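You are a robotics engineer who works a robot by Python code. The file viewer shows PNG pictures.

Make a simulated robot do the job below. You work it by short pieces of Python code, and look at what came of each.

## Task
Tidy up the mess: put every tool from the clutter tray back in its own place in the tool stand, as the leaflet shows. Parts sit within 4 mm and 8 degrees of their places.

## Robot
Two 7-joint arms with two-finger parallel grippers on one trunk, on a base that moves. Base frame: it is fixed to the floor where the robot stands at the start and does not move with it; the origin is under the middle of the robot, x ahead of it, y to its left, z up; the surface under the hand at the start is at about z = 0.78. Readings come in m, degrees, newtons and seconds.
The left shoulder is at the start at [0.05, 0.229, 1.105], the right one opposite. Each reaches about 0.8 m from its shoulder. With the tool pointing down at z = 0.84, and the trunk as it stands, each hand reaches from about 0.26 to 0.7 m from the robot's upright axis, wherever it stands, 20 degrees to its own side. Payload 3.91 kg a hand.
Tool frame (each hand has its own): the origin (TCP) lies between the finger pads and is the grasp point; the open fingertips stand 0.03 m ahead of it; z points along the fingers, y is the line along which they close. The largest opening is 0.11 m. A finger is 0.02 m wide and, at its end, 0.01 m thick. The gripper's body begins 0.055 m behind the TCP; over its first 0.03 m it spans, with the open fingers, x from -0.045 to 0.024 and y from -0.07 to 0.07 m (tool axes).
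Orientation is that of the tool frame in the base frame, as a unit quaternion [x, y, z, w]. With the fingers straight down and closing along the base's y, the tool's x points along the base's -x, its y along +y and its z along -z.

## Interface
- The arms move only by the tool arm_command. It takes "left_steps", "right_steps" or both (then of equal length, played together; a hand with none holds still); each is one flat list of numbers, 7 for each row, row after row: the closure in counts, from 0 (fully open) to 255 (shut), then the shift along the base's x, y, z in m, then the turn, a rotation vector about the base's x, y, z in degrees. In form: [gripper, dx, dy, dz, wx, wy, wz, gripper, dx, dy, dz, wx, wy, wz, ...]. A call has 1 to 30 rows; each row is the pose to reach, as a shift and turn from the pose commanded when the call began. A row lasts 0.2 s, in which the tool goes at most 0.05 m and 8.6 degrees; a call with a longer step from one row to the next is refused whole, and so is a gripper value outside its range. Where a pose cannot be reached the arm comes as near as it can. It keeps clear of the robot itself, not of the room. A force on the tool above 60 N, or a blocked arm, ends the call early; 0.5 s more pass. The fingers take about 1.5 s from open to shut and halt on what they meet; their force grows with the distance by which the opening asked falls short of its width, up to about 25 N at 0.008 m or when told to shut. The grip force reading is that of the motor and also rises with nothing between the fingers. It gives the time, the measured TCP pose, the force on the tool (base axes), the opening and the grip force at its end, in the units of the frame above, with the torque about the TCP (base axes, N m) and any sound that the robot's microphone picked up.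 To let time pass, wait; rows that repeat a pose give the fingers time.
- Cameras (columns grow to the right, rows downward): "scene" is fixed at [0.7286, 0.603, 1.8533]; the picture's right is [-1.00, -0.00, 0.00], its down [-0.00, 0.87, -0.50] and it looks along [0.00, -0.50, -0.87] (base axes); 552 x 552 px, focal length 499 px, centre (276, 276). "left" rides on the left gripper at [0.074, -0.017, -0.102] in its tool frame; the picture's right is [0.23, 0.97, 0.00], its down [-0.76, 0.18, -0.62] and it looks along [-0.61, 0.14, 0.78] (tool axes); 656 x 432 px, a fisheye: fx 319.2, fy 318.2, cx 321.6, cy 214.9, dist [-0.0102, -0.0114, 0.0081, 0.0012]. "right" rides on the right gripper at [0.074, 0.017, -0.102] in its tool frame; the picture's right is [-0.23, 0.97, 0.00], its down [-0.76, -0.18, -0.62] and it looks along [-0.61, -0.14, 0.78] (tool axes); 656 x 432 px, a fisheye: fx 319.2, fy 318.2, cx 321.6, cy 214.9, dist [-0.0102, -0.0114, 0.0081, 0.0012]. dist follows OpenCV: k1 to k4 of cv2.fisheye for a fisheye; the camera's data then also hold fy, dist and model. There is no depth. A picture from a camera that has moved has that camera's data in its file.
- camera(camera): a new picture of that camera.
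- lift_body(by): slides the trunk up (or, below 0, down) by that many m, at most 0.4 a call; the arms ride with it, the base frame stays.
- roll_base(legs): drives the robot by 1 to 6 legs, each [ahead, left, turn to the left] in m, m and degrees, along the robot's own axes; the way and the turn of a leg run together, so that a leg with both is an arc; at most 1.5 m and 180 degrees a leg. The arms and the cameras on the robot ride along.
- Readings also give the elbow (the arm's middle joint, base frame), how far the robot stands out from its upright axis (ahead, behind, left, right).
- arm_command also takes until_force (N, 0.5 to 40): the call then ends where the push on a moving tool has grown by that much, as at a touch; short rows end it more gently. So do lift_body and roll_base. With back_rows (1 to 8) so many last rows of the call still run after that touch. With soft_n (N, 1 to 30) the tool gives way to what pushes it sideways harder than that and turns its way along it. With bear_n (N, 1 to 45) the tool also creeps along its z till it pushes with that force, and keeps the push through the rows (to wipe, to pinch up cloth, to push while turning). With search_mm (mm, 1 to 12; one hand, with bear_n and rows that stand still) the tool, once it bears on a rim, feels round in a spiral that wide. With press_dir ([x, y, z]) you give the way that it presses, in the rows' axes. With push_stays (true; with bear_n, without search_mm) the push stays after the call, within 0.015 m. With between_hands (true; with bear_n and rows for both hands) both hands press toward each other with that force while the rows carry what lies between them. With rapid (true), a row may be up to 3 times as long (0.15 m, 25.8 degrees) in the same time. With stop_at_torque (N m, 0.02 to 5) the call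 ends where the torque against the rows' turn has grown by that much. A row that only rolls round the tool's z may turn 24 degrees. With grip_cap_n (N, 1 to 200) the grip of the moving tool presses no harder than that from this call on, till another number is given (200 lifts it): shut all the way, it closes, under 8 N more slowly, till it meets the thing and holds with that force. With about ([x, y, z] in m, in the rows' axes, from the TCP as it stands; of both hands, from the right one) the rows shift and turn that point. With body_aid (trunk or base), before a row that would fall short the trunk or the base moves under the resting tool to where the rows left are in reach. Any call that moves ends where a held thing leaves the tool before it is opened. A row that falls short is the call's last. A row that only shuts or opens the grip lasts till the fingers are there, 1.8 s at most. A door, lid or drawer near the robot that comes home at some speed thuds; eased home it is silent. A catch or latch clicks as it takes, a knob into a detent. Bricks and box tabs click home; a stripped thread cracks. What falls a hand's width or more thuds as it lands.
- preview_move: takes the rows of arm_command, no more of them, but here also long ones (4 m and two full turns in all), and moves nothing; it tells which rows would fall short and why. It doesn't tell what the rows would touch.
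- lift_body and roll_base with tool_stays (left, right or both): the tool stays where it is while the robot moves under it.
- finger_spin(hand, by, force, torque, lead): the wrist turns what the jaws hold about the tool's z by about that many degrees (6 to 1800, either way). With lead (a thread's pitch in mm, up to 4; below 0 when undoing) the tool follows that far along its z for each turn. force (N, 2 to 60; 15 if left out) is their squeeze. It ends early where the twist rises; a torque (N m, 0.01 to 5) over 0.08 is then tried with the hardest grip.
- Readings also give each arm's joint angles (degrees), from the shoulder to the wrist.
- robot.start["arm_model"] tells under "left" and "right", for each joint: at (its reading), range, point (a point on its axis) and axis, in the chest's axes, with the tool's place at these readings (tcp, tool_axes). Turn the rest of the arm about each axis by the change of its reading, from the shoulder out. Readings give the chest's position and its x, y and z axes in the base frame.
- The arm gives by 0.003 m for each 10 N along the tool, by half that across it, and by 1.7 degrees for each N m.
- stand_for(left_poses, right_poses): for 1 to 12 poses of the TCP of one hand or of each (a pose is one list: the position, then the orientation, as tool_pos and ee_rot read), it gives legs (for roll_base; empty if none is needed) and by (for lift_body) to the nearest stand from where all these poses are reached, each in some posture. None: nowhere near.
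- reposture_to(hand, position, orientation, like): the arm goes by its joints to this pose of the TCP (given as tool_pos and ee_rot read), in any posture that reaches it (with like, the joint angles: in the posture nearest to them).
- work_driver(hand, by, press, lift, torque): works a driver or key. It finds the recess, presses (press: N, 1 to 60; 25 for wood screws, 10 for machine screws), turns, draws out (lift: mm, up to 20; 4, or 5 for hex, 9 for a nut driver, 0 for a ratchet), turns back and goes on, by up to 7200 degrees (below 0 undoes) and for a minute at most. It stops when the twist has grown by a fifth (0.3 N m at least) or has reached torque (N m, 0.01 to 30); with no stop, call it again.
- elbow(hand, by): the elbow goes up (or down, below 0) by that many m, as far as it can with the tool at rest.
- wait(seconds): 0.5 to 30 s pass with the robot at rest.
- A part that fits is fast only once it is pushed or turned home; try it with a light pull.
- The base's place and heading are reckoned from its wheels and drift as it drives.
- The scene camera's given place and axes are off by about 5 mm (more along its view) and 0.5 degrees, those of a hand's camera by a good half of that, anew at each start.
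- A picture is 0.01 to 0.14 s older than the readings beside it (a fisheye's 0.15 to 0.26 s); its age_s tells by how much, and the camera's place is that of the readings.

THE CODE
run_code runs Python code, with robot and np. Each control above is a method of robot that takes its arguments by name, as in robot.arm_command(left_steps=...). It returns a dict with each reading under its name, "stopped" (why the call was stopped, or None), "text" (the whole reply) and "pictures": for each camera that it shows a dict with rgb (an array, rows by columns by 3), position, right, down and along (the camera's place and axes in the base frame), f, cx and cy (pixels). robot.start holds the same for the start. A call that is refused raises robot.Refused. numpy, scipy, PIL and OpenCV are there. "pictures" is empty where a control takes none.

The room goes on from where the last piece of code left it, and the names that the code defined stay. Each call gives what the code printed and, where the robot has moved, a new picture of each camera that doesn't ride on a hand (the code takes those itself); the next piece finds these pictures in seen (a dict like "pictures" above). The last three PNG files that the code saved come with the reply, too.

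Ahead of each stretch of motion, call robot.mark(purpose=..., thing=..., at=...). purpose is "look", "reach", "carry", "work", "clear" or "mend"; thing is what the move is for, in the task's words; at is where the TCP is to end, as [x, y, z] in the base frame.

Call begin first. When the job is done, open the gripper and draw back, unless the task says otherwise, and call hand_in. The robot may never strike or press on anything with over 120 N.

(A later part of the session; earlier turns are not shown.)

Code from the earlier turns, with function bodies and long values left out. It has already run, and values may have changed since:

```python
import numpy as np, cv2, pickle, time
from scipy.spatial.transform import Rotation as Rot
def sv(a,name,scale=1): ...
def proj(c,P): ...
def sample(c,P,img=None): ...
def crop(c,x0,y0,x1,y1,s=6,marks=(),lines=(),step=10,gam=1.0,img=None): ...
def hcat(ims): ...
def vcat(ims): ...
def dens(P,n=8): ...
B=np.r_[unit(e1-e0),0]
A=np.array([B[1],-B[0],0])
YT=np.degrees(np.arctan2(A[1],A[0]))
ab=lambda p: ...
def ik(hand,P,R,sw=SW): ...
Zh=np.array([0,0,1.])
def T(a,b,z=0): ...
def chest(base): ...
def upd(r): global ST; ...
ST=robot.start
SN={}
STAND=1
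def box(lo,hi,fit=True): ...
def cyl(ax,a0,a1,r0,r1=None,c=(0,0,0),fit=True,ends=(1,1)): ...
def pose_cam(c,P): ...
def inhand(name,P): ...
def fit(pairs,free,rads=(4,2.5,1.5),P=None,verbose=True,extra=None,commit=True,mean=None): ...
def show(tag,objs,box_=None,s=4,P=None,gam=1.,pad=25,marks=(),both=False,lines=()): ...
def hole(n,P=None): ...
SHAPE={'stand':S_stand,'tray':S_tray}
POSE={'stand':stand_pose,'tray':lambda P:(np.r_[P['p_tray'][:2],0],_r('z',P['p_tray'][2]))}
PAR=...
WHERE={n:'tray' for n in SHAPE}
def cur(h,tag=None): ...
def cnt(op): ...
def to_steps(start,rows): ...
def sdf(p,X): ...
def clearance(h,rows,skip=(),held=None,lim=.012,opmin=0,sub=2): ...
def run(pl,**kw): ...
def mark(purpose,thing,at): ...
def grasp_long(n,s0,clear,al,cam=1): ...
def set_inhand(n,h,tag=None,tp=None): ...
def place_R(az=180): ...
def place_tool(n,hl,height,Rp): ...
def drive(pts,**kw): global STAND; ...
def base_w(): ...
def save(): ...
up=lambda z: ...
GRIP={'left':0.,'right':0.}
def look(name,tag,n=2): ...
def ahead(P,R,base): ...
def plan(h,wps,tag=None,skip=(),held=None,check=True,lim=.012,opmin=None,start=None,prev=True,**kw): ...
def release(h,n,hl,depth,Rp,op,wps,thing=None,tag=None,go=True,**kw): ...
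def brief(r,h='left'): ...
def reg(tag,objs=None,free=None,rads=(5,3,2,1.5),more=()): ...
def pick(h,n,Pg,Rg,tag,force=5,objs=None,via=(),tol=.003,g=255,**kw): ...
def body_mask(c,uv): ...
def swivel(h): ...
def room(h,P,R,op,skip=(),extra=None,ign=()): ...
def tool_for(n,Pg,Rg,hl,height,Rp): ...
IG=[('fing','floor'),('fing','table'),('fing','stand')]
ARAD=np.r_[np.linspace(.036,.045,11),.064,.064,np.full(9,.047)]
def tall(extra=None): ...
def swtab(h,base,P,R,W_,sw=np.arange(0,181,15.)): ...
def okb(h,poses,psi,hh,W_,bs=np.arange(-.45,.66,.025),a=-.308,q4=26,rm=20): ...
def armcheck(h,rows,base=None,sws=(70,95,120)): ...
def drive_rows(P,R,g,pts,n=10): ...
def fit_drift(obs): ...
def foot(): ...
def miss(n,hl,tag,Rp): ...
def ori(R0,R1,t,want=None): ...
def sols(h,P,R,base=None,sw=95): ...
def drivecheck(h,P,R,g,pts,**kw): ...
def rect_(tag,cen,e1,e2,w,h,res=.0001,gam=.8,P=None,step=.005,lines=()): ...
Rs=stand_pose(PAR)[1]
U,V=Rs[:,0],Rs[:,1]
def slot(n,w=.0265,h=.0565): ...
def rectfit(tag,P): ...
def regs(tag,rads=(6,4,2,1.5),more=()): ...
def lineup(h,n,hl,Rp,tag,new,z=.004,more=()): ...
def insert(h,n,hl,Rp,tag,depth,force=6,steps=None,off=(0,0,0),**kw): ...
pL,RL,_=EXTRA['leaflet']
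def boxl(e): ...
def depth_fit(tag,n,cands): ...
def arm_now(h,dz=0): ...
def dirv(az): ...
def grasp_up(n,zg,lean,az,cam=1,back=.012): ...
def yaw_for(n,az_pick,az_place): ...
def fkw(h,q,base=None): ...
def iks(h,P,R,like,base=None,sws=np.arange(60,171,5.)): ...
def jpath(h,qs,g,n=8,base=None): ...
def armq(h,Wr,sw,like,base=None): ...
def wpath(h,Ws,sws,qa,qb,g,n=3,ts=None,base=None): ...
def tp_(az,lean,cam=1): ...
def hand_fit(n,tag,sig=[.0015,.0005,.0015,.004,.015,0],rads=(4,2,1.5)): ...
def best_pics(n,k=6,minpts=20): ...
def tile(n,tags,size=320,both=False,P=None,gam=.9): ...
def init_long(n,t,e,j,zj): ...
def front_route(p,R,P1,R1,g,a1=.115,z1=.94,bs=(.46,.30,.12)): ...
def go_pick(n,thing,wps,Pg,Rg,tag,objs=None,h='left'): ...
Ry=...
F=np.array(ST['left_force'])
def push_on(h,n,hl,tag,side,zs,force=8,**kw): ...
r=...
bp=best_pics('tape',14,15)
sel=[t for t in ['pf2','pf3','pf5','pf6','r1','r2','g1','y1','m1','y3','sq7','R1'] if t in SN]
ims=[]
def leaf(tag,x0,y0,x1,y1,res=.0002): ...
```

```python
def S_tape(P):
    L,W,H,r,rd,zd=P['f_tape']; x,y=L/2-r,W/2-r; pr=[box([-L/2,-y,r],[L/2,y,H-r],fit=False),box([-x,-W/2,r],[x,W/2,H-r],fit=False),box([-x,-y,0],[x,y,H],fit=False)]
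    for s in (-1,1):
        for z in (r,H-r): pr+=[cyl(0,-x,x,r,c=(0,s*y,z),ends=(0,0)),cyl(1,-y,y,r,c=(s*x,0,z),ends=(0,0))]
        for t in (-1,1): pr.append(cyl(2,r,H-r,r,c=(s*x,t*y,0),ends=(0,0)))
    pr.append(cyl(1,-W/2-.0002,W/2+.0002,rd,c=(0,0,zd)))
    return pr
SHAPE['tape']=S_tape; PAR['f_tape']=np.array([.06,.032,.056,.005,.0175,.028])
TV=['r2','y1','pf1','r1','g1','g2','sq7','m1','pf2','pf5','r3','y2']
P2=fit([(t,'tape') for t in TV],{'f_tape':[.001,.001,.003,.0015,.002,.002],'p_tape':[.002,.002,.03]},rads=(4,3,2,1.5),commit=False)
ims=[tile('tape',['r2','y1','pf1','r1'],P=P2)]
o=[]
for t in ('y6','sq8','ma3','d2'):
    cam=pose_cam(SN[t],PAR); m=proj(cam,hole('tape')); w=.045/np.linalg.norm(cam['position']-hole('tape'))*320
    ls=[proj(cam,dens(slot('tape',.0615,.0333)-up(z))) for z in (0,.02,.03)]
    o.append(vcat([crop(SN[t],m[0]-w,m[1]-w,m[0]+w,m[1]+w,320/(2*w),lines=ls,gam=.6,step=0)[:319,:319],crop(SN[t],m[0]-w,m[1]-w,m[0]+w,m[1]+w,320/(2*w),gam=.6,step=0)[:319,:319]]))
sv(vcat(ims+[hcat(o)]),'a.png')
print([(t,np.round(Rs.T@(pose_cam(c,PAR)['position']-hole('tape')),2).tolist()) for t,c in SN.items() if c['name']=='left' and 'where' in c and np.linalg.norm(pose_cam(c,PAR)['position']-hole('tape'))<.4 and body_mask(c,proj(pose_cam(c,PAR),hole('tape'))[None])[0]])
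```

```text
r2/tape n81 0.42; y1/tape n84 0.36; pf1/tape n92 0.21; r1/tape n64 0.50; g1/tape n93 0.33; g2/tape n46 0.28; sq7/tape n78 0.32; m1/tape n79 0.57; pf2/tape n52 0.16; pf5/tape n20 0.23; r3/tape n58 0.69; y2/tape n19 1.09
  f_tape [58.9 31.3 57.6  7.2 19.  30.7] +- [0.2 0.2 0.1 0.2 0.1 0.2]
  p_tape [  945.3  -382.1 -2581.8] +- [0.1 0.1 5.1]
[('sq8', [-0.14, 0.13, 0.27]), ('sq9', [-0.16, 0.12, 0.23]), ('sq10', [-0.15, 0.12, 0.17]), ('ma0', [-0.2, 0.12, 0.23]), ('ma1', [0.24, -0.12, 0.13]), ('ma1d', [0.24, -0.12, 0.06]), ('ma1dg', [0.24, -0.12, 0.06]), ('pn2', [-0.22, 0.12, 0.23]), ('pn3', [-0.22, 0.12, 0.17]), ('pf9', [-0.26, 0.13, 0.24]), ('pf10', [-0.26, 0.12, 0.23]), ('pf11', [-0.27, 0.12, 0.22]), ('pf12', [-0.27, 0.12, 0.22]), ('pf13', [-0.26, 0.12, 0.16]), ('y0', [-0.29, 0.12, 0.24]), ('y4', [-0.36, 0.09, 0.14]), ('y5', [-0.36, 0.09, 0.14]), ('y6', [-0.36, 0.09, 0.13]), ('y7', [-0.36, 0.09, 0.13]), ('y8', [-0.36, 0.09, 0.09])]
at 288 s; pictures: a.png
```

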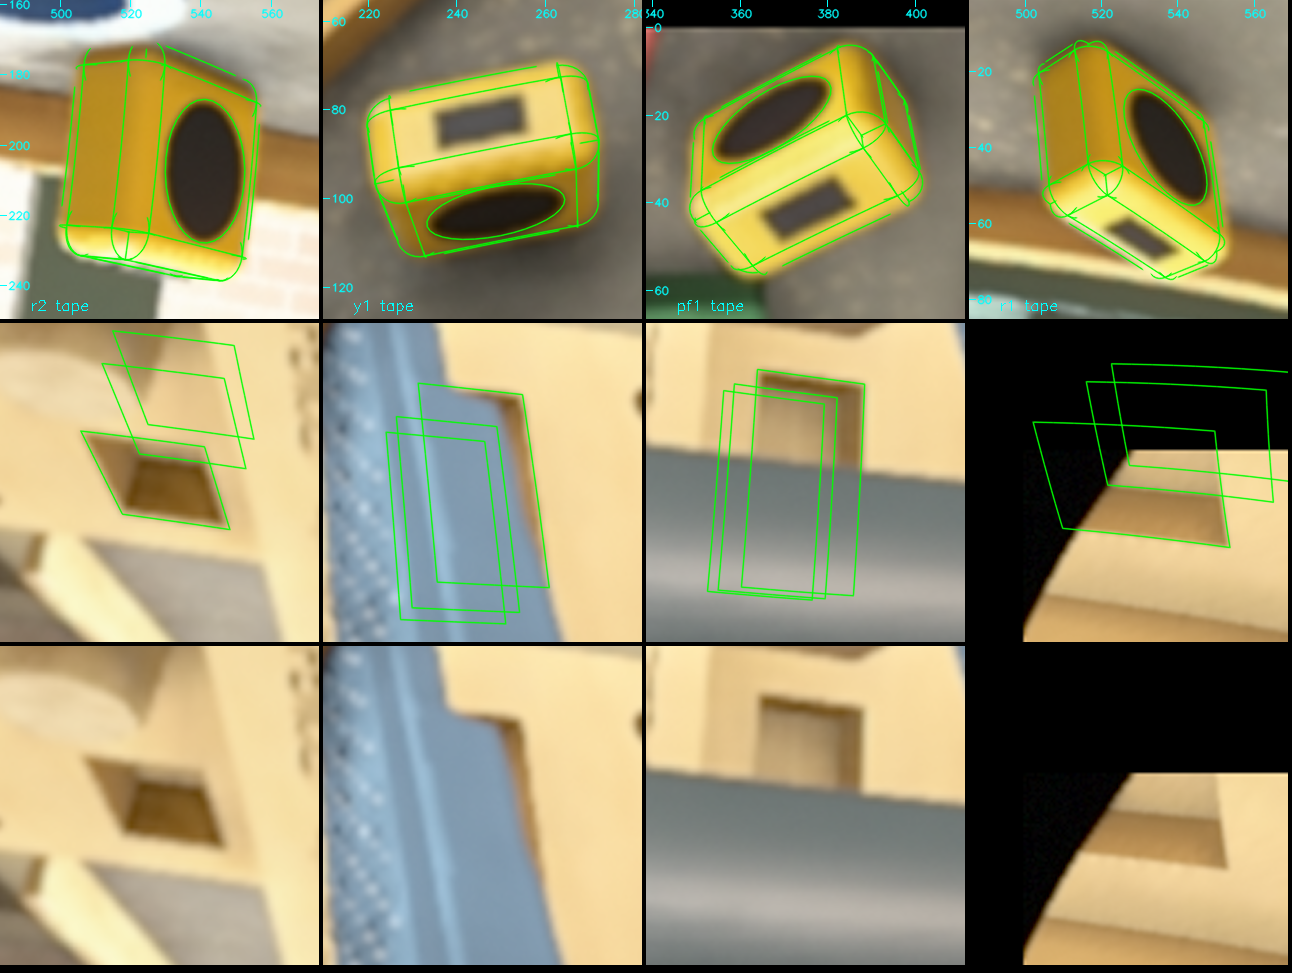

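```python
PAR.update(P2); PAR['f_tape'][:3]=[.0595,.0316,.058]
AZT=np.degrees(PAR['p_tape'][2])-YT+90; print('az',AZT,ab(POSE['tape'](PAR)[0])); AZV=np.degrees(np.arctan2(V@B,V@A)); W_=tall()
RyT=yaw_for('tape',AZT,AZV); print(np.round(RyT,3))
for lean in (35,45,50):
    Pg,Rg=grasp_up('tape',.04,lean,AZT,1); Pd,Rd=tool_for('tape',Pg,Rg,'tape',-.021,RyT)
    print(lean,room('left',Pg,Rg,.078,skip=('tape',),ign=IG),room('left',Pd,Rd,.072,skip=('tape',)))
    for hh in (.14,.08,.02,-.04):
        print('  h',hh,[(psi,okb('left',[(Pg,Rg)],psi,hh,W_,bs=np.arange(-.3,.2,.025),q4=30),okb('left',[(Pd,Rd),(Pd+up(.06),Rd)],psi,hh,W_,bs=np.arange(-.3,.2,.025),q4=30)) for psi in (-34,-45)])
Pr,Rr=grasp_up('roll',.018,30,-25,1); Pd,Rd=tool_for('roll',Pr,Rr,'roll',0,yaw_for('roll',-25,0))
for hh in (.14,.08,.02): print('roll h',hh,[(psi,okb('left',[(Pr,Rr)],psi,hh,W_,bs=np.arange(-.3,.2,.025),q4=30),okb('left',[(Pd,Rd)],psi,hh,W_,bs=np.arange(-.3,.2,.025),q4=30)) for psi in (-34,-45)])
```

```text
az -36.77562401671645 [ 0.579 -0.015]
[[ 1.  0.  0.]
 [-0.  1.  0.]
 [ 0.  0.  1.]]
35 (27.8, 'fing', 'tray') (3.4, 'fing', 'stand')
  h 0.14 [(-34, '      -      ', '-0.30.. 0.10 '), (-45, '      -      ', '-0.30..-0.30 ')]
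  h 0.08 [(-34, '      -      ', '-0.30.. 0.03 '), (-45, '      -      ', '      -      ')]
  h 0.02 [(-34, '      -      ', '-0.30..-0.27 '), (-45, '      -      ', '      -      ')]
  h -0.04 [(-34, '      -      ', '-0.30..-0.27 '), (-45, '-0.10..-0.02 ', '      -      ')]
45 (28.6, 'fing', 'tray') (3.4, 'fing', 'stand')
  h 0.14 [(-34, '      -      ', '-0.30.. 0.10 '), (-45, '      -      ', '      -      ')]
  h 0.08 [(-34, '      -      ', '-0.30.. 0.00*'), (-45, '      -      ', '      -      ')]
  h 0.02 [(-34, '      -      ', '-0.30..-0.30 '), (-45, '-0.15.. 0.05 ', '      -      ')]
  h -0.04 [(-34, '      -      ', '      -      '), (-45, '-0.20.. 0.05 ', '      -      ')]
50 (29.2, 'fing', 'tray') (3.6, 'fing', 'stand')
  h 0.14 [(-34, '      -      ', '-0.30.. 0.03 '), (-45, '      -      ', '      -      ')]
  h 0.08 [(-34, '      -      ', '-0.30.. 0.00*'), (-45, '      -      ', '      -      ')]
  h 0.02 [(-34, '      -      ', '      -      '), (-45, '-0.17.. 0.08 ', '      -      ')]
  h -0.04 [(-34, '-0.10..-0.05 ', '      -      '), (-45, '-0.22.. 0.00 ', '      -      ')]
roll h 0.14 [(-34, '-0.30.. 0.03 ', '-0.25.. 0.18 '), (-45, '-0.30.. 0.10 ', '-0.22.. 0.15*')]
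roll h 0.08 [(-34, '-0.30.. 0.08 ', '-0.25.. 0.18 '), (-45, '-0.30.. 0.15 ', '-0.22.. 0.18*')]
roll h 0.02 [(-34, '-0.30.. 0.10 ', '-0.27.. 0.13 '), (-45, '-0.30.. 0.18*', '-0.25..-0.22 ')]
at 288 s; pictures: none, as the robot has not moved
```

```python
def grasp_head(n,al,clear=.002,cam=1):
    r_=PAR['f_'+n][0]; h=r_-clear; a=np.radians(al)
    lo=min(h/np.tan(max(a,.02)),.02/np.cos(a)-h*np.tan(a)); hi=h*np.tan(a); return grasp_long(n,.077+(lo-hi)/2,clear,al,cam)
def Rfront(az): return place_R(az-AZV-90)   # hand points toward table azimuth az
def reach(base,P,R,W_,sws=np.arange(60,176,15.)):
    t=swtab('left',base,P,R,W_,sws)
    if t is None: return 0
    return int(((t[1]>6)&(t[2]>25)).sum()) if 30<t[0]<138 else 0
JOB={}
Pg,Rg=grasp_up('tape',.043,45,AZT,1); JOB['tape']=[(Pg,Rg),tool_for('tape',Pg,Rg,'tape',-.02,RyT)]
Pg,Rg=grasp_up('roll',.018,28,-25,1); JOB['roll']=[(Pg,Rg),tool_for('roll',Pg,Rg,'roll',0,yaw_for('roll',-25,0))]
for n,hl,al,az in (('bitA','b1',30,25),('bitD','b2',12,25),('bitE','b4',30,15),('bitB','b5',38,10)):
    Pg,Rg=grasp_head(n,al); JOB[n]=[(Pg,Rg),tool_for(n,Pg,Rg,hl,-.03,Rfront(az))]
for n,al,az in (('nR',30,10),('nB',20,10),('nY',10,10)):
    Pg,Rg=grasp_long(n,.085,.0015,al,1); JOB[n]=[(Pg,Rg),tool_for(n,Pg,Rg,n,-.03,Rfront(az))]
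for n in JOB: print(n,[(ab(P).tolist(),np.round(R[:,2]@np.c_[A,B,Zh],2).tolist()) for P,R in JOB[n]])
HS=(.14,.08,.02,-.04,-.1)
for b,psi in ((.01,-34),(0,-40),(-.04,-40),(-.08,-40),(-.04,-46),(-.1,-46),(-.25,-52)):
    print(b,psi,' '.join('%s %s/%s'%(n,*[''.join(str(reach((-.31,b,psi,hh),P,R,W_)) for hh in HS) for P,R in JOB[n]]) for n in JOB))
```

```text
tape [([0.569, -0.008], [0.57, -0.42, -0.71]), ([0.144, 0.33], [0.7, -0.08, -0.71])]
roll [([0.44, -0.071], [0.43, -0.2, -0.88]), ([0.159, 0.429], [0.47, 0.0, -0.88])]
bitA [([0.406, 0.129], [0.46, 0.02, -0.89]), ([0.108, 0.655], [0.78, 0.37, -0.5])]
bitD [([0.121, -0.246], [-0.05, 0.12, -0.99]), ([0.106, 0.608], [0.89, 0.41, -0.21])]
bitE [([0.23, 0.029], [0.36, 0.04, -0.93]), ([0.098, 0.503], [0.84, 0.22, -0.5])]
bitB [([0.518, -0.106], [0.43, -0.17, -0.89]), ([0.094, 0.443], [0.78, 0.14, -0.62])]
nR [([0.19, -0.072], [0.39, 0.32, -0.87]), ([0.075, 0.383], [0.85, 0.15, -0.5])]
nB [([0.357, -0.073], [0.07, 0.34, -0.94]), ([0.065, 0.299], [0.93, 0.16, -0.34])]
nY [([0.446, -0.248], [-0.17, 0.0, -0.98]), ([0.07, 0.341], [0.97, 0.17, -0.17])]
0.01 -34 tape 00000/45500 roll 66655/76620 bitA 42032/24320 bitD 66655/32321 bitE 55433/23210 bitB 00000/23210 nR 54343/21000 nB 00664/00000 nY 00000/10000
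0 -40 tape 00065/34300 roll 66555/64310 bitA 52442/21210 bitD 66655/32121 bitE 55644/21110 bitB 00000/22110 nR 54332/10000 nB 66643/00000 nY 00000/10000
-0.04 -40 tape 00065/24310 roll 65566/64310 bitA 64652/21210 bitD 56655/32120 bitE 54765/21210 bitB 00065/22110 nR 54332/11110 nB 66543/00000 nY 00000/10000
-0.08 -40 tape 00055/23310 roll 65577/64410 bitA 65887/31221 bitD 55655/32110 bitE 57765/21210 bitB 00655/21110 nR 54333/21110 nB 66544/00000 nY 00000/20000
-0.04 -46 tape 00657/23210 roll 65567/53200 bitA 67665/21100 bitD 55555/32110 bitE 57765/21110 bitB 00655/21110 nR 54333/00000 nB 65444/00000 nY 00000/00000
-0.1 -46 tape 00657/22210 roll 65777/33300 bitA 68887/00000 bitD 55443/02110 bitE 57865/21100 bitB 06557/21100 nR 54343/21110 nB 65455/00000 nY 00000/10000
-0.25 -52 tape 00000/21000 roll 68888/00000 bitA 58888/00000 bitD 56564/00000 bitE 67541/00000 bitB 76888/00000 nR 56000/21000 nB 68876/22110 nY 00654/32110
at 288 s; pictures: none, as the robot has not moved
```

```python
HL=dict(bitA='b1',bitD='b2',bitC='b3',bitE='b4',bitB='b5',nR='nR',nB='nB',nY='nY')
def best_place(n,Pg,Rg,base,azs=(-6,10,25,40,55)):
    return [reach(base,*tool_for(n,Pg,Rg,HL[n],-.03,Rfront(az)),W_) for az in azs]
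for b,psi in ((0,-40),(.01,-34),(0,-25),(-.05,-25),(0,-15),(-.06,-15),(-.12,-15),(-.06,-5)):
    print(b,psi,' '.join('%s %d%d/%s'%(n,reach((-.31,b,psi,.14),*JOB[n][0],W_),reach((-.31,b,psi,.04),*JOB[n][0],W_),''.join(map(str,best_place(n,*JOB[n][0],(-.31,b,psi,.14))))) for n in ('bitA','bitD','bitE','bitB','nR','nB','nY')))
for n in ('bitB','nR'):
    P,R=JOB[n][1]; c,Rc=chest((-.31,0,-40,.14)); r_=ik('left',Rc.T@(P-c),Rc.T@R,np.radians(np.arange(30,181,30.)))
    print(n,[(int(round(s_)),np.round(q).astype(int).tolist()) for q,s_,m in zip(r_[0],r_[3],r_[4]) if m>-15])
```

```text
0 -40 bitA 54/02222 bitD 66/43333 bitE 56/22222 bitB 00/22223 nR 53/21123 nB 66/00041 nY 00/11142
0.01 -34 bitA 41/42222 bitD 66/43333 bitE 55/22223 bitB 00/22234 nR 54/22224 nB 06/10420 nY 00/21441
0 -25 bitA 62/44455 bitD 56/53335 bitE 55/22335 bitB 00/44446 nR 55/22356 nB 00/24620 nY 00/34731
-0.05 -25 bitA 65/04444 bitD 66/04444 bitE 55/22335 bitB 00/65445 nR 54/22335 nB 06/22651 nY 00/32563
0 -15 bitA 66/65466 bitD 00/86677 bitE 55/55555 bitB 00/55665 nR 56/44655 nB 00/77510 nY 00/88630
-0.06 -15 bitA 66/08457 bitD 46/08887 bitE 55/45555 bitB 00/65666 nR 55/44465 nB 00/46741 nY 00/58752
-0.12 -15 bitA 65/00887 bitD 66/00888 bitE 55/44556 bitB 00/88666 nR 54/54555 nB 00/34766 nY 00/45875
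-0.06 -5 bitA 06/07766 bitD 00/88777 bitE 56/76755 bitB 00/77655 nR 56/65555 nB 00/66551 nY 00/77652
bitB [(30, [-21, -11, 94, 113, 58, -62, 135]), (60, [-46, -9, 73, 113, 64, -40, 151]), (90, [-68, 2, 54, 113, 57, -18, 176]), (30, [-21, -11, 94, 113, -122, 62, -45]), (60, [-46, -9, 73, 113, -116, 40, -29]), (90, [-68, 2, 54, 113, -123, 18, -4]), (120, [94, 161, -140, 113, -43, -12, -65]), (150, [78, 141, -149, 113, -64, -33, -26]), (180, [59, 119, -152, 113, -60, -56, -9]), (120, [94, 161, -140, 113, 137, 12, 115]), (150, [78, 141, -149, 113, 116, 33, 154]), (180, [59, 119, -152, 113, 120, 56, 171])]
nR [(30, [-16, -25, 96, 120, 65, -56, 124]), (60, [-44, -22, 69, 120, 68, -31, 139]), (90, [-66, -8, 47, 120, 36, -9, -172]), (30, [-16, -25, 96, 120, -115, 56, -56]), (60, [-44, -22, 69, 120, -112, 31, -41]), (90, [-66, -8, 47, 120, -144, 9, 8]), (150, [85, 145, -159, 120, -67, -46, -36]), (150, [85, 145, -159, 120, 113, 46, 144])]
at 288 s; pictures: none, as the robot has not moved
```

```python
def emu(P,R,base):
    b0=base_w(); c0,R0=chest(b0); c1,R1=chest(base); M=R0@R1.T; return c0+M@(P-c1),M@R
def pv(wps,h='left'):
    """preview long rows through the waypoints"""
    s=cur(h)+(GRIP[h],); rows=[]; p0,R0=s[:2]
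    for P,R,*_ in wps: rows.append((P,R,GRIP[h]))
    t=robot.preview_move(**{h+'_steps':to_steps(s,rows)})['text']; print(t); return t
p,R=cur('left'); g=cnt(.078)
for S1,hp,lean in (((-.306,-.04,-43),0.,42),((-.306,-.04,-45),.02,45),((-.306,-.03,-41),-.03,42)):
    Pg,Rg=grasp_up('tape',.043,lean,AZT,1); Pd,Rd=tool_for('tape',Pg,Rg,'tape',-.02,RyT); print(S1,swtab('left',S1+(hp,),Pg,Rg,W_,np.arange(60,151,15.)))
    Pe,Re=emu(Pg,Rg,S1+(hp,)); wps=[(T(.135,.53,.935),R,g)]+front_route(p,R,Pe,Re,g,z1=.935,bs=(.40,.28,.16))+[(T(.3,.08,.96),Re,g),(Pe,Re,g)]
    back=[emu(P_,R_,S1+(.148,)) for P_,R_ in ((T(.3,.05,.96),ori(Rg,Rd,.3)),(T(.14,.18,.92),ori(Rg,Rd,.7)),(Pd+up(.04),Rd),(Pd,Rd))]
    pv(wps+back); c,Rc=chest(S1+(.148,)); r_=ik('left',Rc.T@(Pd-c),Rc.T@Rd,np.radians(np.arange(30,181,15.)))
    print([(int(round(s_)),np.round(q).astype(int).tolist()) for q,s_,m in zip(r_[0],r_[3],r_[4]) if m>0 and q[4]>-90 and q[4]<100])
```

```text
(-0.306, -0.04, -43) (np.float64(35.84673842041849), array([33.8467, 33.8467, 33.8467, 33.8467, 25.855 ,  9.2112, -8.1766]), array([ 84.0428,  76.0301,  72.865 ,  75.5481,  85.274 , 100.2915, 118.4165]))
every row is in reach
[(30, [-23, -8, 85, 111, 52, -70, -46]), (45, [-35, -6, 75, 111, 56, -60, -37]), (60, [-46, -1, 65, 111, 60, -49, -29]), (75, [-57, 5, 57, 111, 62, -38, -20]), (135, [86, 140, -146, 111, -43, -14, 122]), (165, [65, 120, -147, 111, -62, -35, 160]), (180, [48, 110, -140, 111, -61, -46, 169])]
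(-0.306, -0.04, -45) (np.float64(39.3761680123161), array([37.3762, 37.3762, 37.3762, 37.3762, 29.3614, 10.6358, -7.5597]), array([ 78.6694,  69.3125,  65.3375,  69.013 ,  80.9037,  98.5322, 119.1839]))
every row is in reach
[(30, [-22, -10, 89, 110, 56, -69, -50]), (45, [-34, -8, 78, 110, 61, -58, -43]), (60, [-46, -5, 68, 110, 64, -47, -36]), (75, [-57, 1, 59, 110, 67, -36, -28])]
(-0.306, -0.03, -41) (np.float64(35.46097958511302), array([33.461 , 33.461 , 33.461 , 33.461 , 25.3058,  6.8821, -9.9526]), array([ 76.6632,  68.9453,  66.0296,  68.1489,  76.2128,  90.0481, 107.4642]))
every row is in reach
[(30, [-23, -8, 80, 114, 50, -69, -43]), (45, [-35, -5, 70, 114, 54, -59, -34]), (60, [-47, 0, 61, 114, 56, -48, -25]), (75, [-57, 7, 53, 114, 57, -38, -15]), (120, [95, 147, -143, 114, 2, -13, 68]), (135, [86, 136, -146, 114, -37, -17, 117]), (150, [76, 126, -147, 114, -52, -26, 142]), (165, [62, 116, -143, 114, -56, -37, 156]), (180, [39, 107, -130, 114, -56, -47, 167])]
at 288 s; pictures: scene
```

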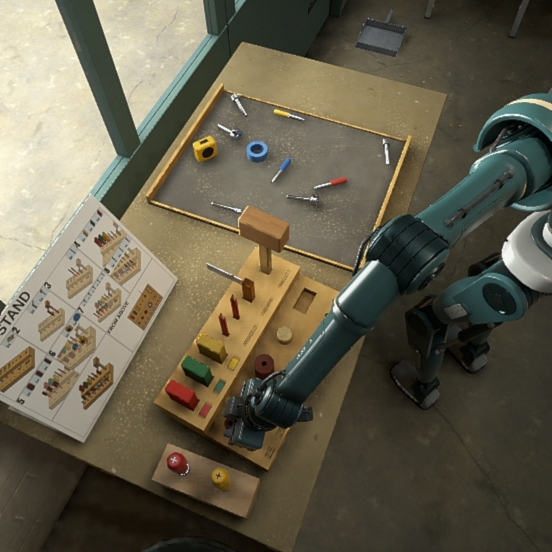

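```python
S1=(-.306,-.035,-43); hp=0.; Pg,Rg=grasp_up('tape',.043,42,AZT,1); dz=base_w()[3]-hp
Pb,Rb=ahead(Pg+up(dz+.045),Rg,S1); print(ab(Pb),Pb[2])
wps=[(T(.135,.53,.935),R,g)]+front_route(p,R,Pb,Rb,g,z1=.935,bs=(.40,.28))+[(T(.17,.16,.945),ori(R,Rb,.9),g),(T(.35,.09,.98),Rb,g),(Pb,Rb,g)]
pl=plan('left',wps,lim=.05); armcheck('left',pl['rows'],sws=(60,80,100,130)); drivecheck('left',Pb,Rb,g,[S1],lim=.05)
```

```text
[0.549 0.171] 1.0395760888197092
clear: fing-dM 13.6@2, fing-dS 16.4@1, fing-dL 22.0@4, fing-stand 36.1@2, body-sdY 37.7@1 (26 rows)
every row is in reach
arm room by swivel (60, 80, 100, 130) [ 40.  62.  84. 100.] rows [21 20 19 17] swivel now 177
base to bench min 0.306
clear: all over 50 mm (10 rows)
arm room on the way [ 90. 113. 127.]
at 288 s; pictures: scene
```

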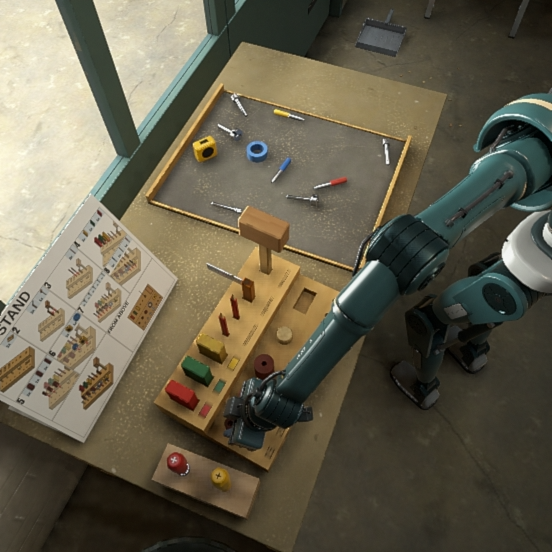

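```python
wps=[(T(.13,.54,.945),R,cnt(.05))]+front_route(p,R,Pb,Rb,g,z1=.935,bs=(.40,.28))+[(T(.17,.15,.955),ori(R,Rb,.9),g),(T(.35,.09,1.01),Rb,g),(Pb,Rb,g)]
pl=plan('left',wps,lim=.03); armcheck('left',pl['rows'],sws=(50,60,80,100)); mark('reach','tape measure',Pg)
r=run(pl); print(swivel('left'))
if not r['stopped']:
    drive([S1]); look('left','t1',3); look('scene','S26',2); reg('t1',['tray','tape'],free={'D%d'%STAND:[.005,.005,.01]},rads=(8,5,3,2)); print(base_w())
    p,R=cur('left'); print(np.round((p-Pg)*1e3,1)); sv(show('t1',['tape','tray'],(0,0,656,300),2),'a.png')
    clearance('left',[(p+up(z),R,g) for z in np.linspace(0,-dz,8)],lim=.05); X=arm_now('left',-dz); print({n:round(min((sdf(q,(X-p_)@Rn)-ARAD).min() for q in pr)*1e3) for n,(p_,Rn,pr) in tall().items() if n in('mallet','table','stand')})
```

```text
clear: fing-dM 15.5@2, fing-dS 16.7@1 (26 rows)
every row is in reach
arm room by swivel (50, 60, 80, 100) [ 40.  51.  79. 103.] rows [22 21 21 18] swivel now 177
stop: None | t 293.9 pos [0.9987, -0.1746, 1.0393] F [0.2, 0.1, 0.2] T [0.03, -0.01, 0.02] open 0.0779 grip 0.0 q [84.4, 59.4, -98.9, 41.0, 112.7, -38.5, -20.6] chest z 1.2541
  off target mm [ 0.  -0.3 -0.3] deg [-0.22  0.23  0.09]
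101.96190130377705
legs [[0.0335, -0.0327, -8.82]]
stop None base (-0.305, -0.035, -43.0, 0.151) chest z 1.2549
   stops so far : 1
t1/tray n31 0.18
  D11 [-12.7 -10.  -13.2] +- [1.7 2.9 3.2]
(-0.306, -0.034, -43.0, 0.151)
[  0.6  -0.2 193.3]
clear: fing-tape 19.3@8 (8 rows)
{'stand': 179, 'mallet': 60, 'table': 214}
at 295 s; pictures: scene, a.png
```

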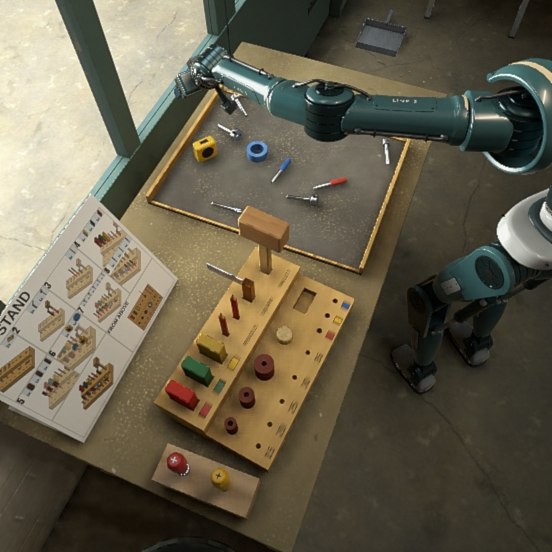

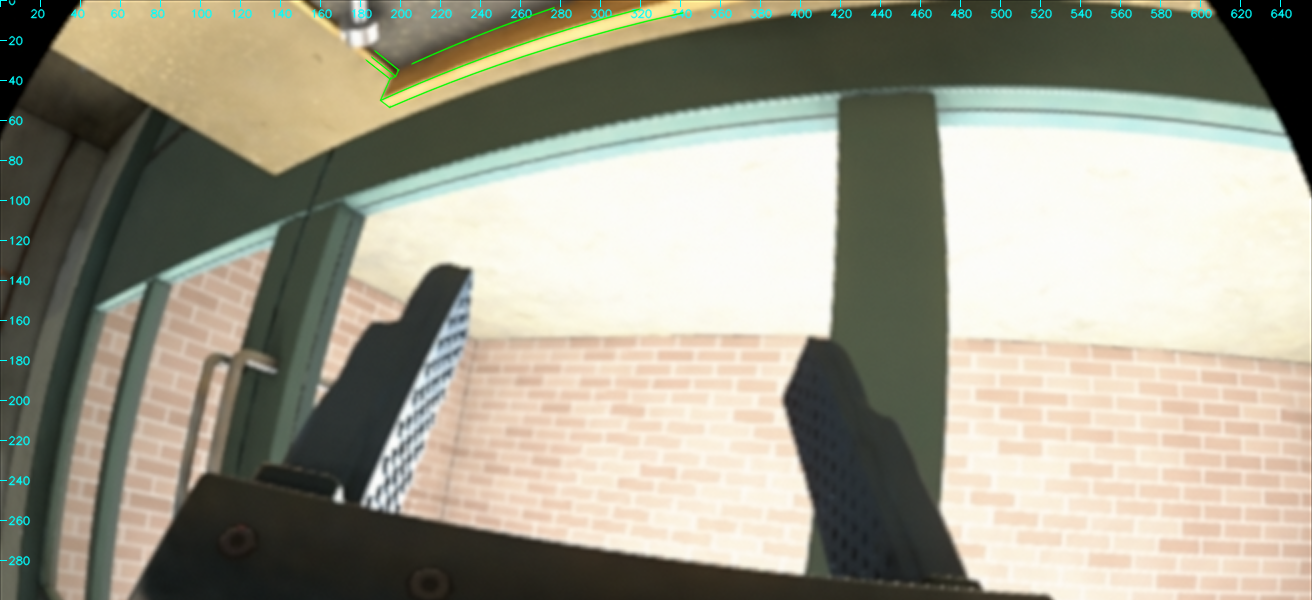

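```python
r=upd(robot.lift_body(by=-.153)); brief(r)
look('left','t2',3); reg('t2',['tray','tape'],free={'e_t2':[.003,.003,.002,.002,.002,.003]},rads=(8,5,3,2)); p,R=cur('left','t2'); print(np.round((p-Pg)*1e3,1),np.round(np.degrees(Rot.from_matrix(R@Rg.T).as_rotvec()),2))
sv(show('t2',['tape','tray'],(0,0,656,300),2),'a.png')
if np.abs((p-Pg)[:2]).max()<.005:
    t3=pick('left','tape',Pg,Rg,'t2',objs=['tray','tape'],tol=.004)
    if t3: hand_fit('tape',t3,sig=[.0015,.0005,.0015,.003,.01,.003]); sv(show(t3,['tape'],(200,60,460,280),2.4,both=True),'b.png')
```

```text
stop: None | t 297.9 pos [0.9559, -0.3518, 0.8876] F [0.2, 0.2, -0.3] T [0.03, 0.0, 0.02] open 0.0779 grip 0.1 q [84.4, 59.5, -98.6, 41.2, 112.3, -38.6, -20.4] chest z 1.1022
t2/tray n38 0.45; t2/tape n79 0.44
  e_t2 [-0.1 -2.9 -1.1  2.1  0.6 -0.9] +- [0.2 0.2 0.2 1.1 1.7 1.3]
[-0.1 -3.3 40.7] [-0.08  0.16 -0.03]
clear: fing-tape 8.3@2 (4 rows)
stop: None | t 300.2 pos [0.9544, -0.3473, 0.8452] F [-0.7, 0.1, 0.1] T [0.01, 0.0, 0.02] open 0.0779 grip 0.1 q [77.5, 57.7, -95.1, 37.6, 115.9, -35.4, -25.2] chest z 1.1022
  off target mm [-1.1  3.9 -0.4] deg [-0.17  0.31 -0.05]
t2d/tray n27 0.34; t2d/tape n81 0.29
  e_t2d [ 0.9 -3.8  0.1  2.4 -0.8 -1.1] +- [0.2 0.2 0.1 1.1 1.5 1.2]
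left to go mm [ 0.3 -0.2  0.2]
part shift [-0.   0.1  5.2]
stop: None | t 301.4 pos [0.9543, -0.3473, 0.8453] F [-0.8, 0.1, -0.4] T [-0.03, -0.01, -0.01] open 0.0595 grip 24.8 q [77.5, 57.7, -95.1, 37.7, 115.8, -35.4, -25.1] chest z 1.1022
t2dg/tray n31 0.23
  e_t2dg [-0.   0.1 -0.3  0.8 -0.2 -0.2] +- [0.6 1.5 0.4 1.3 1.9 1.8]
in hand [0.0254 0.     0.0518]
t2dg/tape n77 0.32
  h_tape [ 2.8  0.4 -2.1 -0.3  1.7 -0.4] +- [0.2 0.1 0.3 2.9 6.2 2.8]
at 301 s; pictures: scene, a.png, b.png
```

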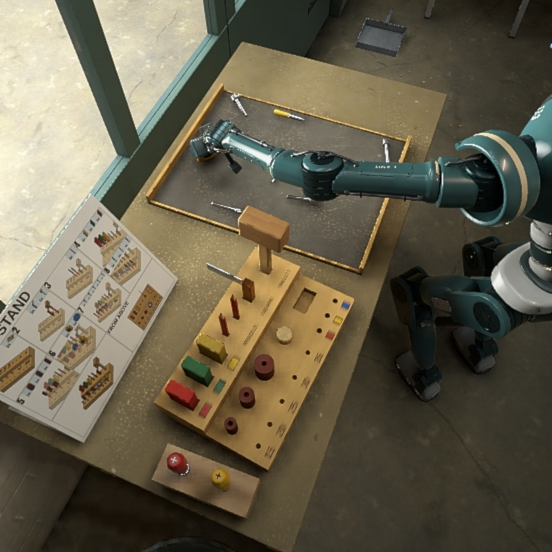

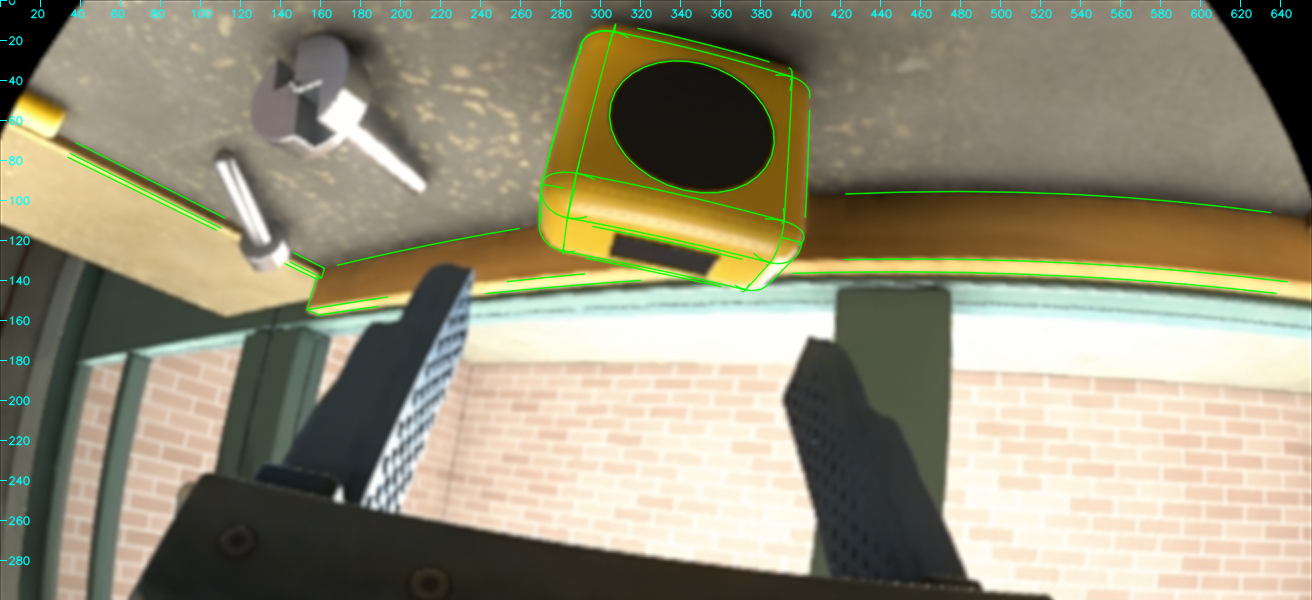

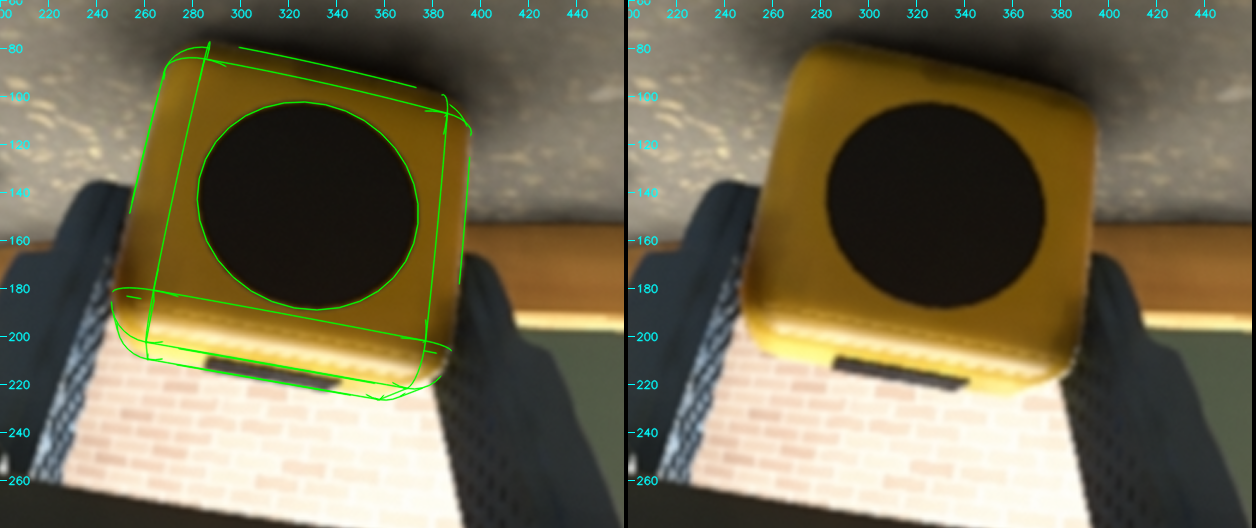

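```python
WHERE['tape']='tray'; set_inhand('tape','left','t2d'); hand_fit('tape',t3,sig=[.0008,.0005,.0008,.003,.005,.003])
mark('carry','tape measure',place_tool('tape','tape',-.02,RyT)[0])
r=upd(robot.lift_body(by=.15)); brief(r)
p,R=cur('left'); P1,R1=place_tool('tape','tape',.008,RyT); Pd,Rd=place_tool('tape','tape',-.022,RyT); print(ab(P1),P1[2])
wps=[(T(.33,.05,.975),ori(R,R1,.3),255),(T(.14,.17,.935),ori(R,R1,.7),255),(P1+up(.035)-A*.035-B*.04,ori(R,R1,.97),255),(P1+up(.02)-A*.005,R1,255),(P1,R1,255,.5)]
pl=plan('left',wps+[(Pd,Rd,255)],held='tape',lim=.05); armcheck('left',pl['rows'],sws=(50,60,80,100))
```

```text
t2dg/tape n76 0.26
  h_tape [ 0.   0.4 -0.1 -0.3 -0.2 -0.3] +- [0.1 0.1 0.3 2.9 4.1 2.8]
stop: None | t 303.9 pos [0.9557, -0.3476, 0.9935] F [0.4, -0.8, -1.4] T [0.04, 0.03, 0.0] open 0.0595 grip 24.5 q [76.9, 57.4, -94.8, 37.2, 116.2, -35.2, -25.6] chest z 1.2548
[0.145 0.33 ] 0.8896539834783174
clear: held-stand -22.0@21, fing-stand 5.1@21, held-table 22.4@21, fing-table 49.6@21 (21 rows)
every row is in reach
arm room by swivel (50, 60, 80, 100) [ 60.  56.  75. 106.] rows [4 4 5 7] swivel now 103
at 304 s; pictures: scene
```

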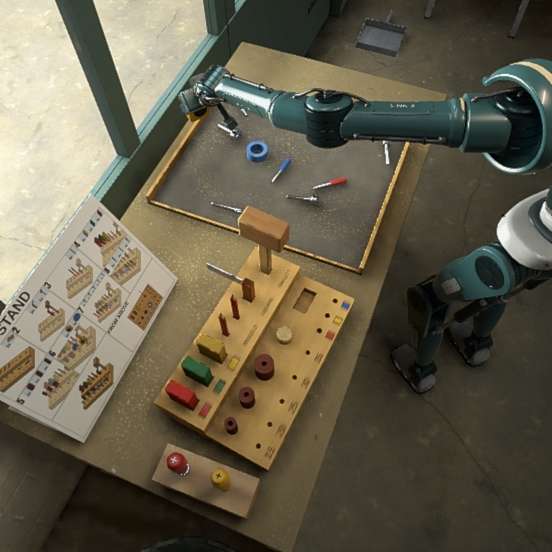

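```python
pl=plan('left',wps,held='tape',lim=.02,hold=1)
r=run(pl); print(swivel('left')); upd(robot.wait(seconds=.5)); look('left','t3',4); regs('t3',rads=(8,5,3,2,1.5)); P2=fit([('t3','tape')],{'h_tape':[.001,.0005,.001,.004,.01,.003]},rads=(3,2),commit=False); dd=miss('tape','tape','t3',RyT)
sv(show('t3',['stand','tape','dL'],(0,0,656,300),2),'a.png')
```

```text
clear: held-stand 8.0@20 (21 rows)
every row is in reach
stop: None | t 308.3 pos [0.6759, 0.112, 0.8907] F [0.8, 1.1, -1.9] T [0.0, 0.03, -0.01] open 0.0595 grip 24.5 q [80.6, 141.3, -140.7, 116.7, -36.4, -14.3, 117.5] chest z 1.2552
  off target mm [ 0.4 -1.5  1. ] deg [-0.01  0.04 -0.13]
135.65943767404477
t3/stand n155 0.21
  e_t3 [ 0.5 -1.2  0.6 -1.  -1.3 -2.4] +- [0.2 0.2 0.2 1.4 1.1 1.6]
t3/tape n73 0.37
  h_tape [ 0.2  0.2  0.1  1.2  4.8 -0.4] +- [0.2 0.1 0.3 3.8 6.1 2.8]
foot - hole (u,v,z) mm [1.88 1.85 9.92] turn deg [ 0.14  0.03 -0.21]
at 309 s; pictures: scene, a.png
```

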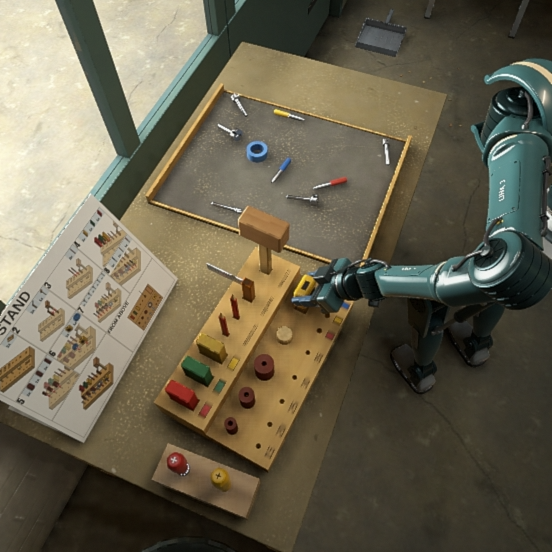

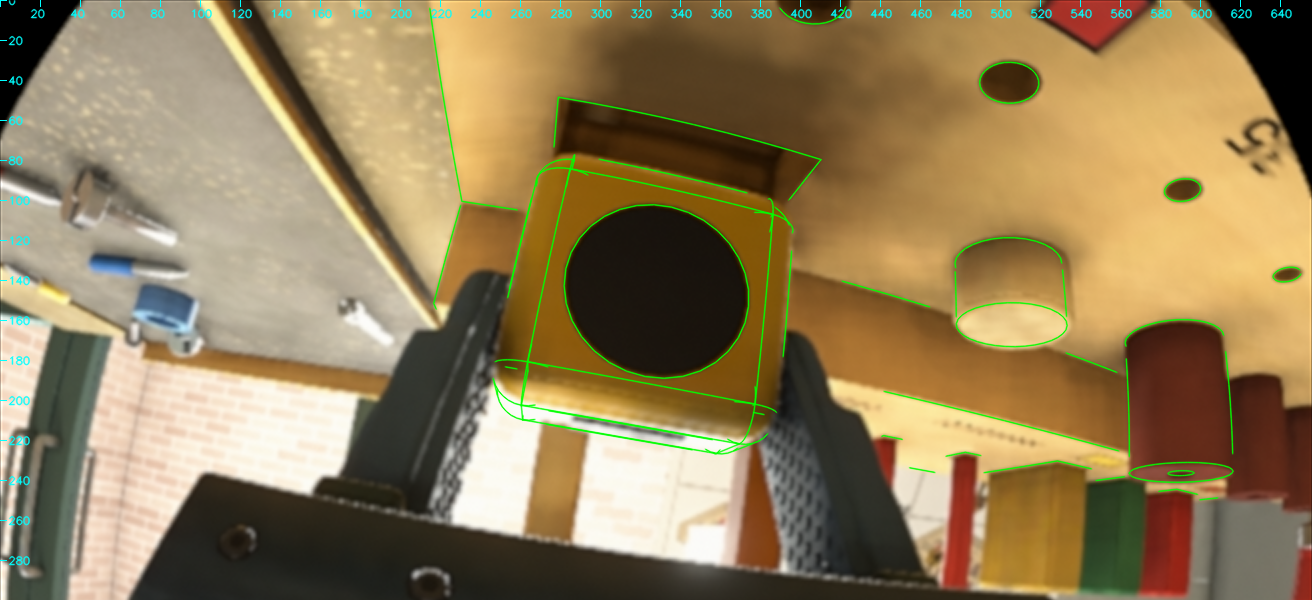

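```python
r=insert('left','tape','tape',RyT,'t3',.02,force=7)
look('left','t4',3); PAR['e_t4']=PAR['e_t3'].copy(); regs('t4'); dd=miss('tape','tape','t4',RyT); sv(show('t4',['stand','tape','dL'],(0,0,656,300),2),'a.png')
```

```text
clear: fing-stand 4.1@5 (6 rows)
stop: stopped in row 13 (left hand): the force on the tool changed by as much as was asked; the  | t 312.0 pos [0.6741, 0.1143, 0.8622] F [-1.0, 0.7, 0.1] T [-0.01, 0.03, 0.0] open 0.0595 grip 24.9 q [87.5, 141.3, -146.1, 112.4, -38.1, -14.3, 116.1] chest z 1.2552
  off target mm [-1.4  0.9  3.5] deg [0.05 0.07 0.39]
foot height mm -19.5
t4/stand n158 0.23
  e_t4 [ 1.7 -2.  -0.  -0.7 -1.5  1.2] +- [0.2 0.1 0.1 1.  0.8 1.4]
foot - hole (u,v,z) mm [  0.74   0.58 -19.23] turn deg [0.05 0.02 0.5 ]
at 312 s; pictures: scene, a.png
```

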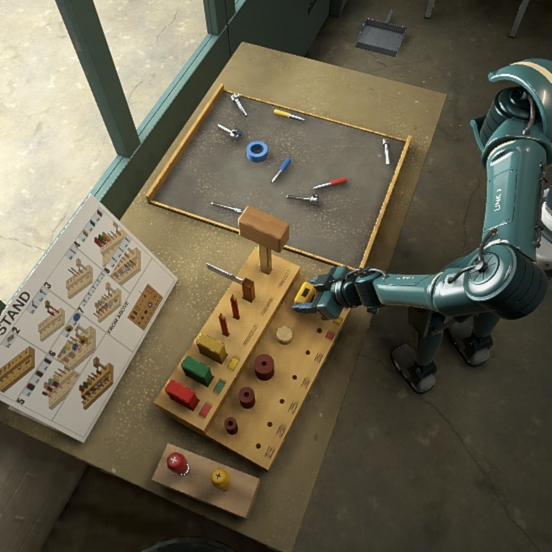

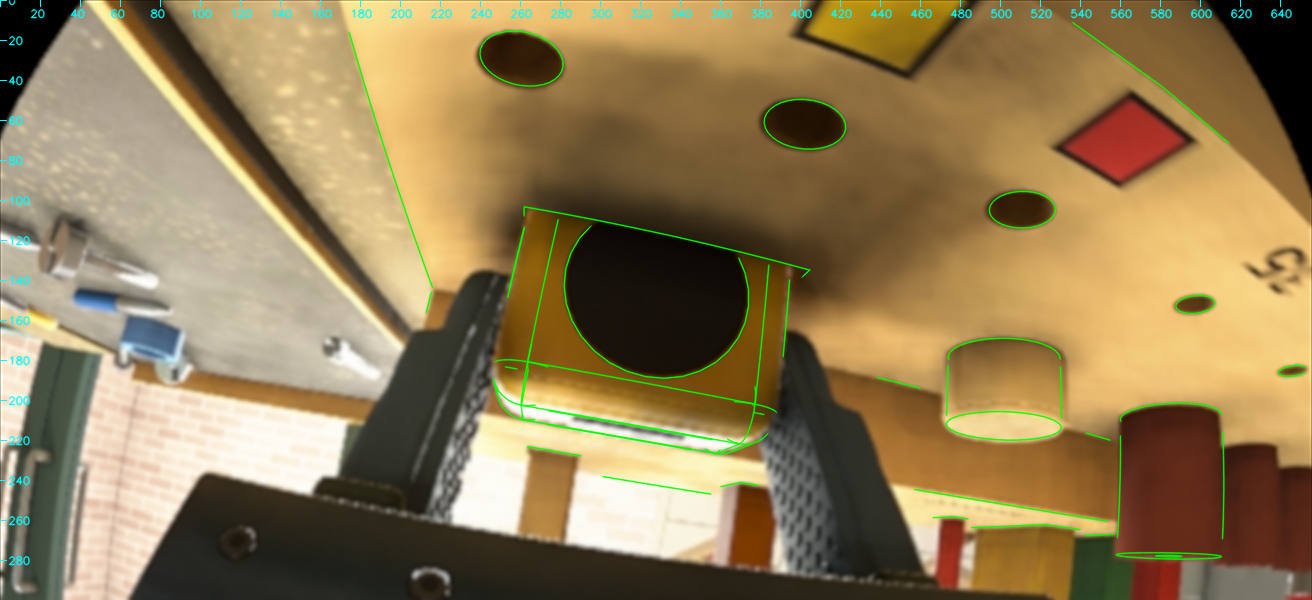

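```python
r=release('left','tape','tape',.02,RyT,.074,[up(.045)-A*.012],'tape measure'); save()
look('left','t5',3); regs('t5'); sv(show('t5',['stand','tape','dL'],(0,0,656,300),2),'a.png')
W_=tall()
for az,lean in ((-15,25),(-25,25),(-10,20)):
    Pg,Rg=grasp_up('roll',.0175,lean,az,1); print(az,room('left',Pg,Rg,.076,skip=('roll',),ign=IG),room('left',Pg,Rg,.076,skip=('roll',)),swtab('left',base_w(),Pg,Rg,W_,np.arange(60,121,20.)))
    for az2 in (-6,10):
        Pd,Rd=tool_for('roll',Pg,Rg,'roll',0,yaw_for('roll',az,az2)); print('  ',az2,room('left',Pd,Rd,.068,skip=('roll',),ign=[('fing','stand')])); sols('left',Pd,Rd,sw=145)
```

```text
clear: fing-tape 6.5@3, fing-stand 7.7@1 (5 rows)
stop: None | t 313.7 pos [0.6636, 0.1199, 0.907] F [0.4, 1.0, -0.3] T [0.02, 0.02, -0.06] open 0.0747 grip 0.0 q [77.8, 145.0, -138.6, 119.9, -35.4, -13.2, 115.9] chest z 1.2552
  off target mm [ 0.8  1.4 -0.2] deg [-0.  0. -0.]
t5/stand n187 0.22
  e_t5 [ 0.4 -2.7  0.7 -1.  -1.7 -1.5] +- [0.2 0.2 0.2 1.1 1.1 1.5]
-15 (61.8, 'fing', 'bitB') (2.4, 'fing', 'floor') (np.float64(53.909348812259054), array([51.9093, 51.9093, 51.9093, 32.7006]), array([114.3043, 106.239 , 121.7194, 154.3093]))
   -6 (20.4, 'fing', 'dL')
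[[75, 129, -138, 93, 140, -8, -46], [75, 129, -138, 93, -40, 8, 134]]
   10 (18.8, 'fing', 'tape')
[[74, 128, -137, 98, 48, -8, 61], [74, 128, -137, 98, -132, 8, -119]]
-25 (60.6, 'fing', 'nB') (2.4, 'fing', 'floor') (np.float64(53.541255449345044), array([51.5413, 51.5413, 51.5413, 33.6057]), array([108.78  , 100.3161, 115.3433, 147.4776]))
   -6 (20.4, 'fing', 'dL')
[[75, 129, -138, 93, 140, -8, -46], [75, 129, -138, 93, -40, 8, 134]]
   10 (18.8, 'fing', 'tape')
[[74, 128, -137, 98, 48, -8, 61], [74, 128, -137, 98, -132, 8, -119]]
-10 (59.0, 'fing', 'bitB') (2.8, 'fing', 'floor') (np.float64(47.66149586421125), array([45.6615, 45.6615, 45.6615, 32.8995]), array([129.8152, 124.8804, 138.8407, 166.8904]))
   -6 (20.4, 'fing', 'dL')
[[73, 127, -136, 92, 123, -12, -27], [73, 127, -136, 92, -57, 12, 153]]
   10 (19.4, 'fing', 'tape')
[[72, 126, -135, 96, 80, -12, 32], [72, 126, -135, 96, -100, 12, -148]]
at 314 s; pictures: scene, a.png
```

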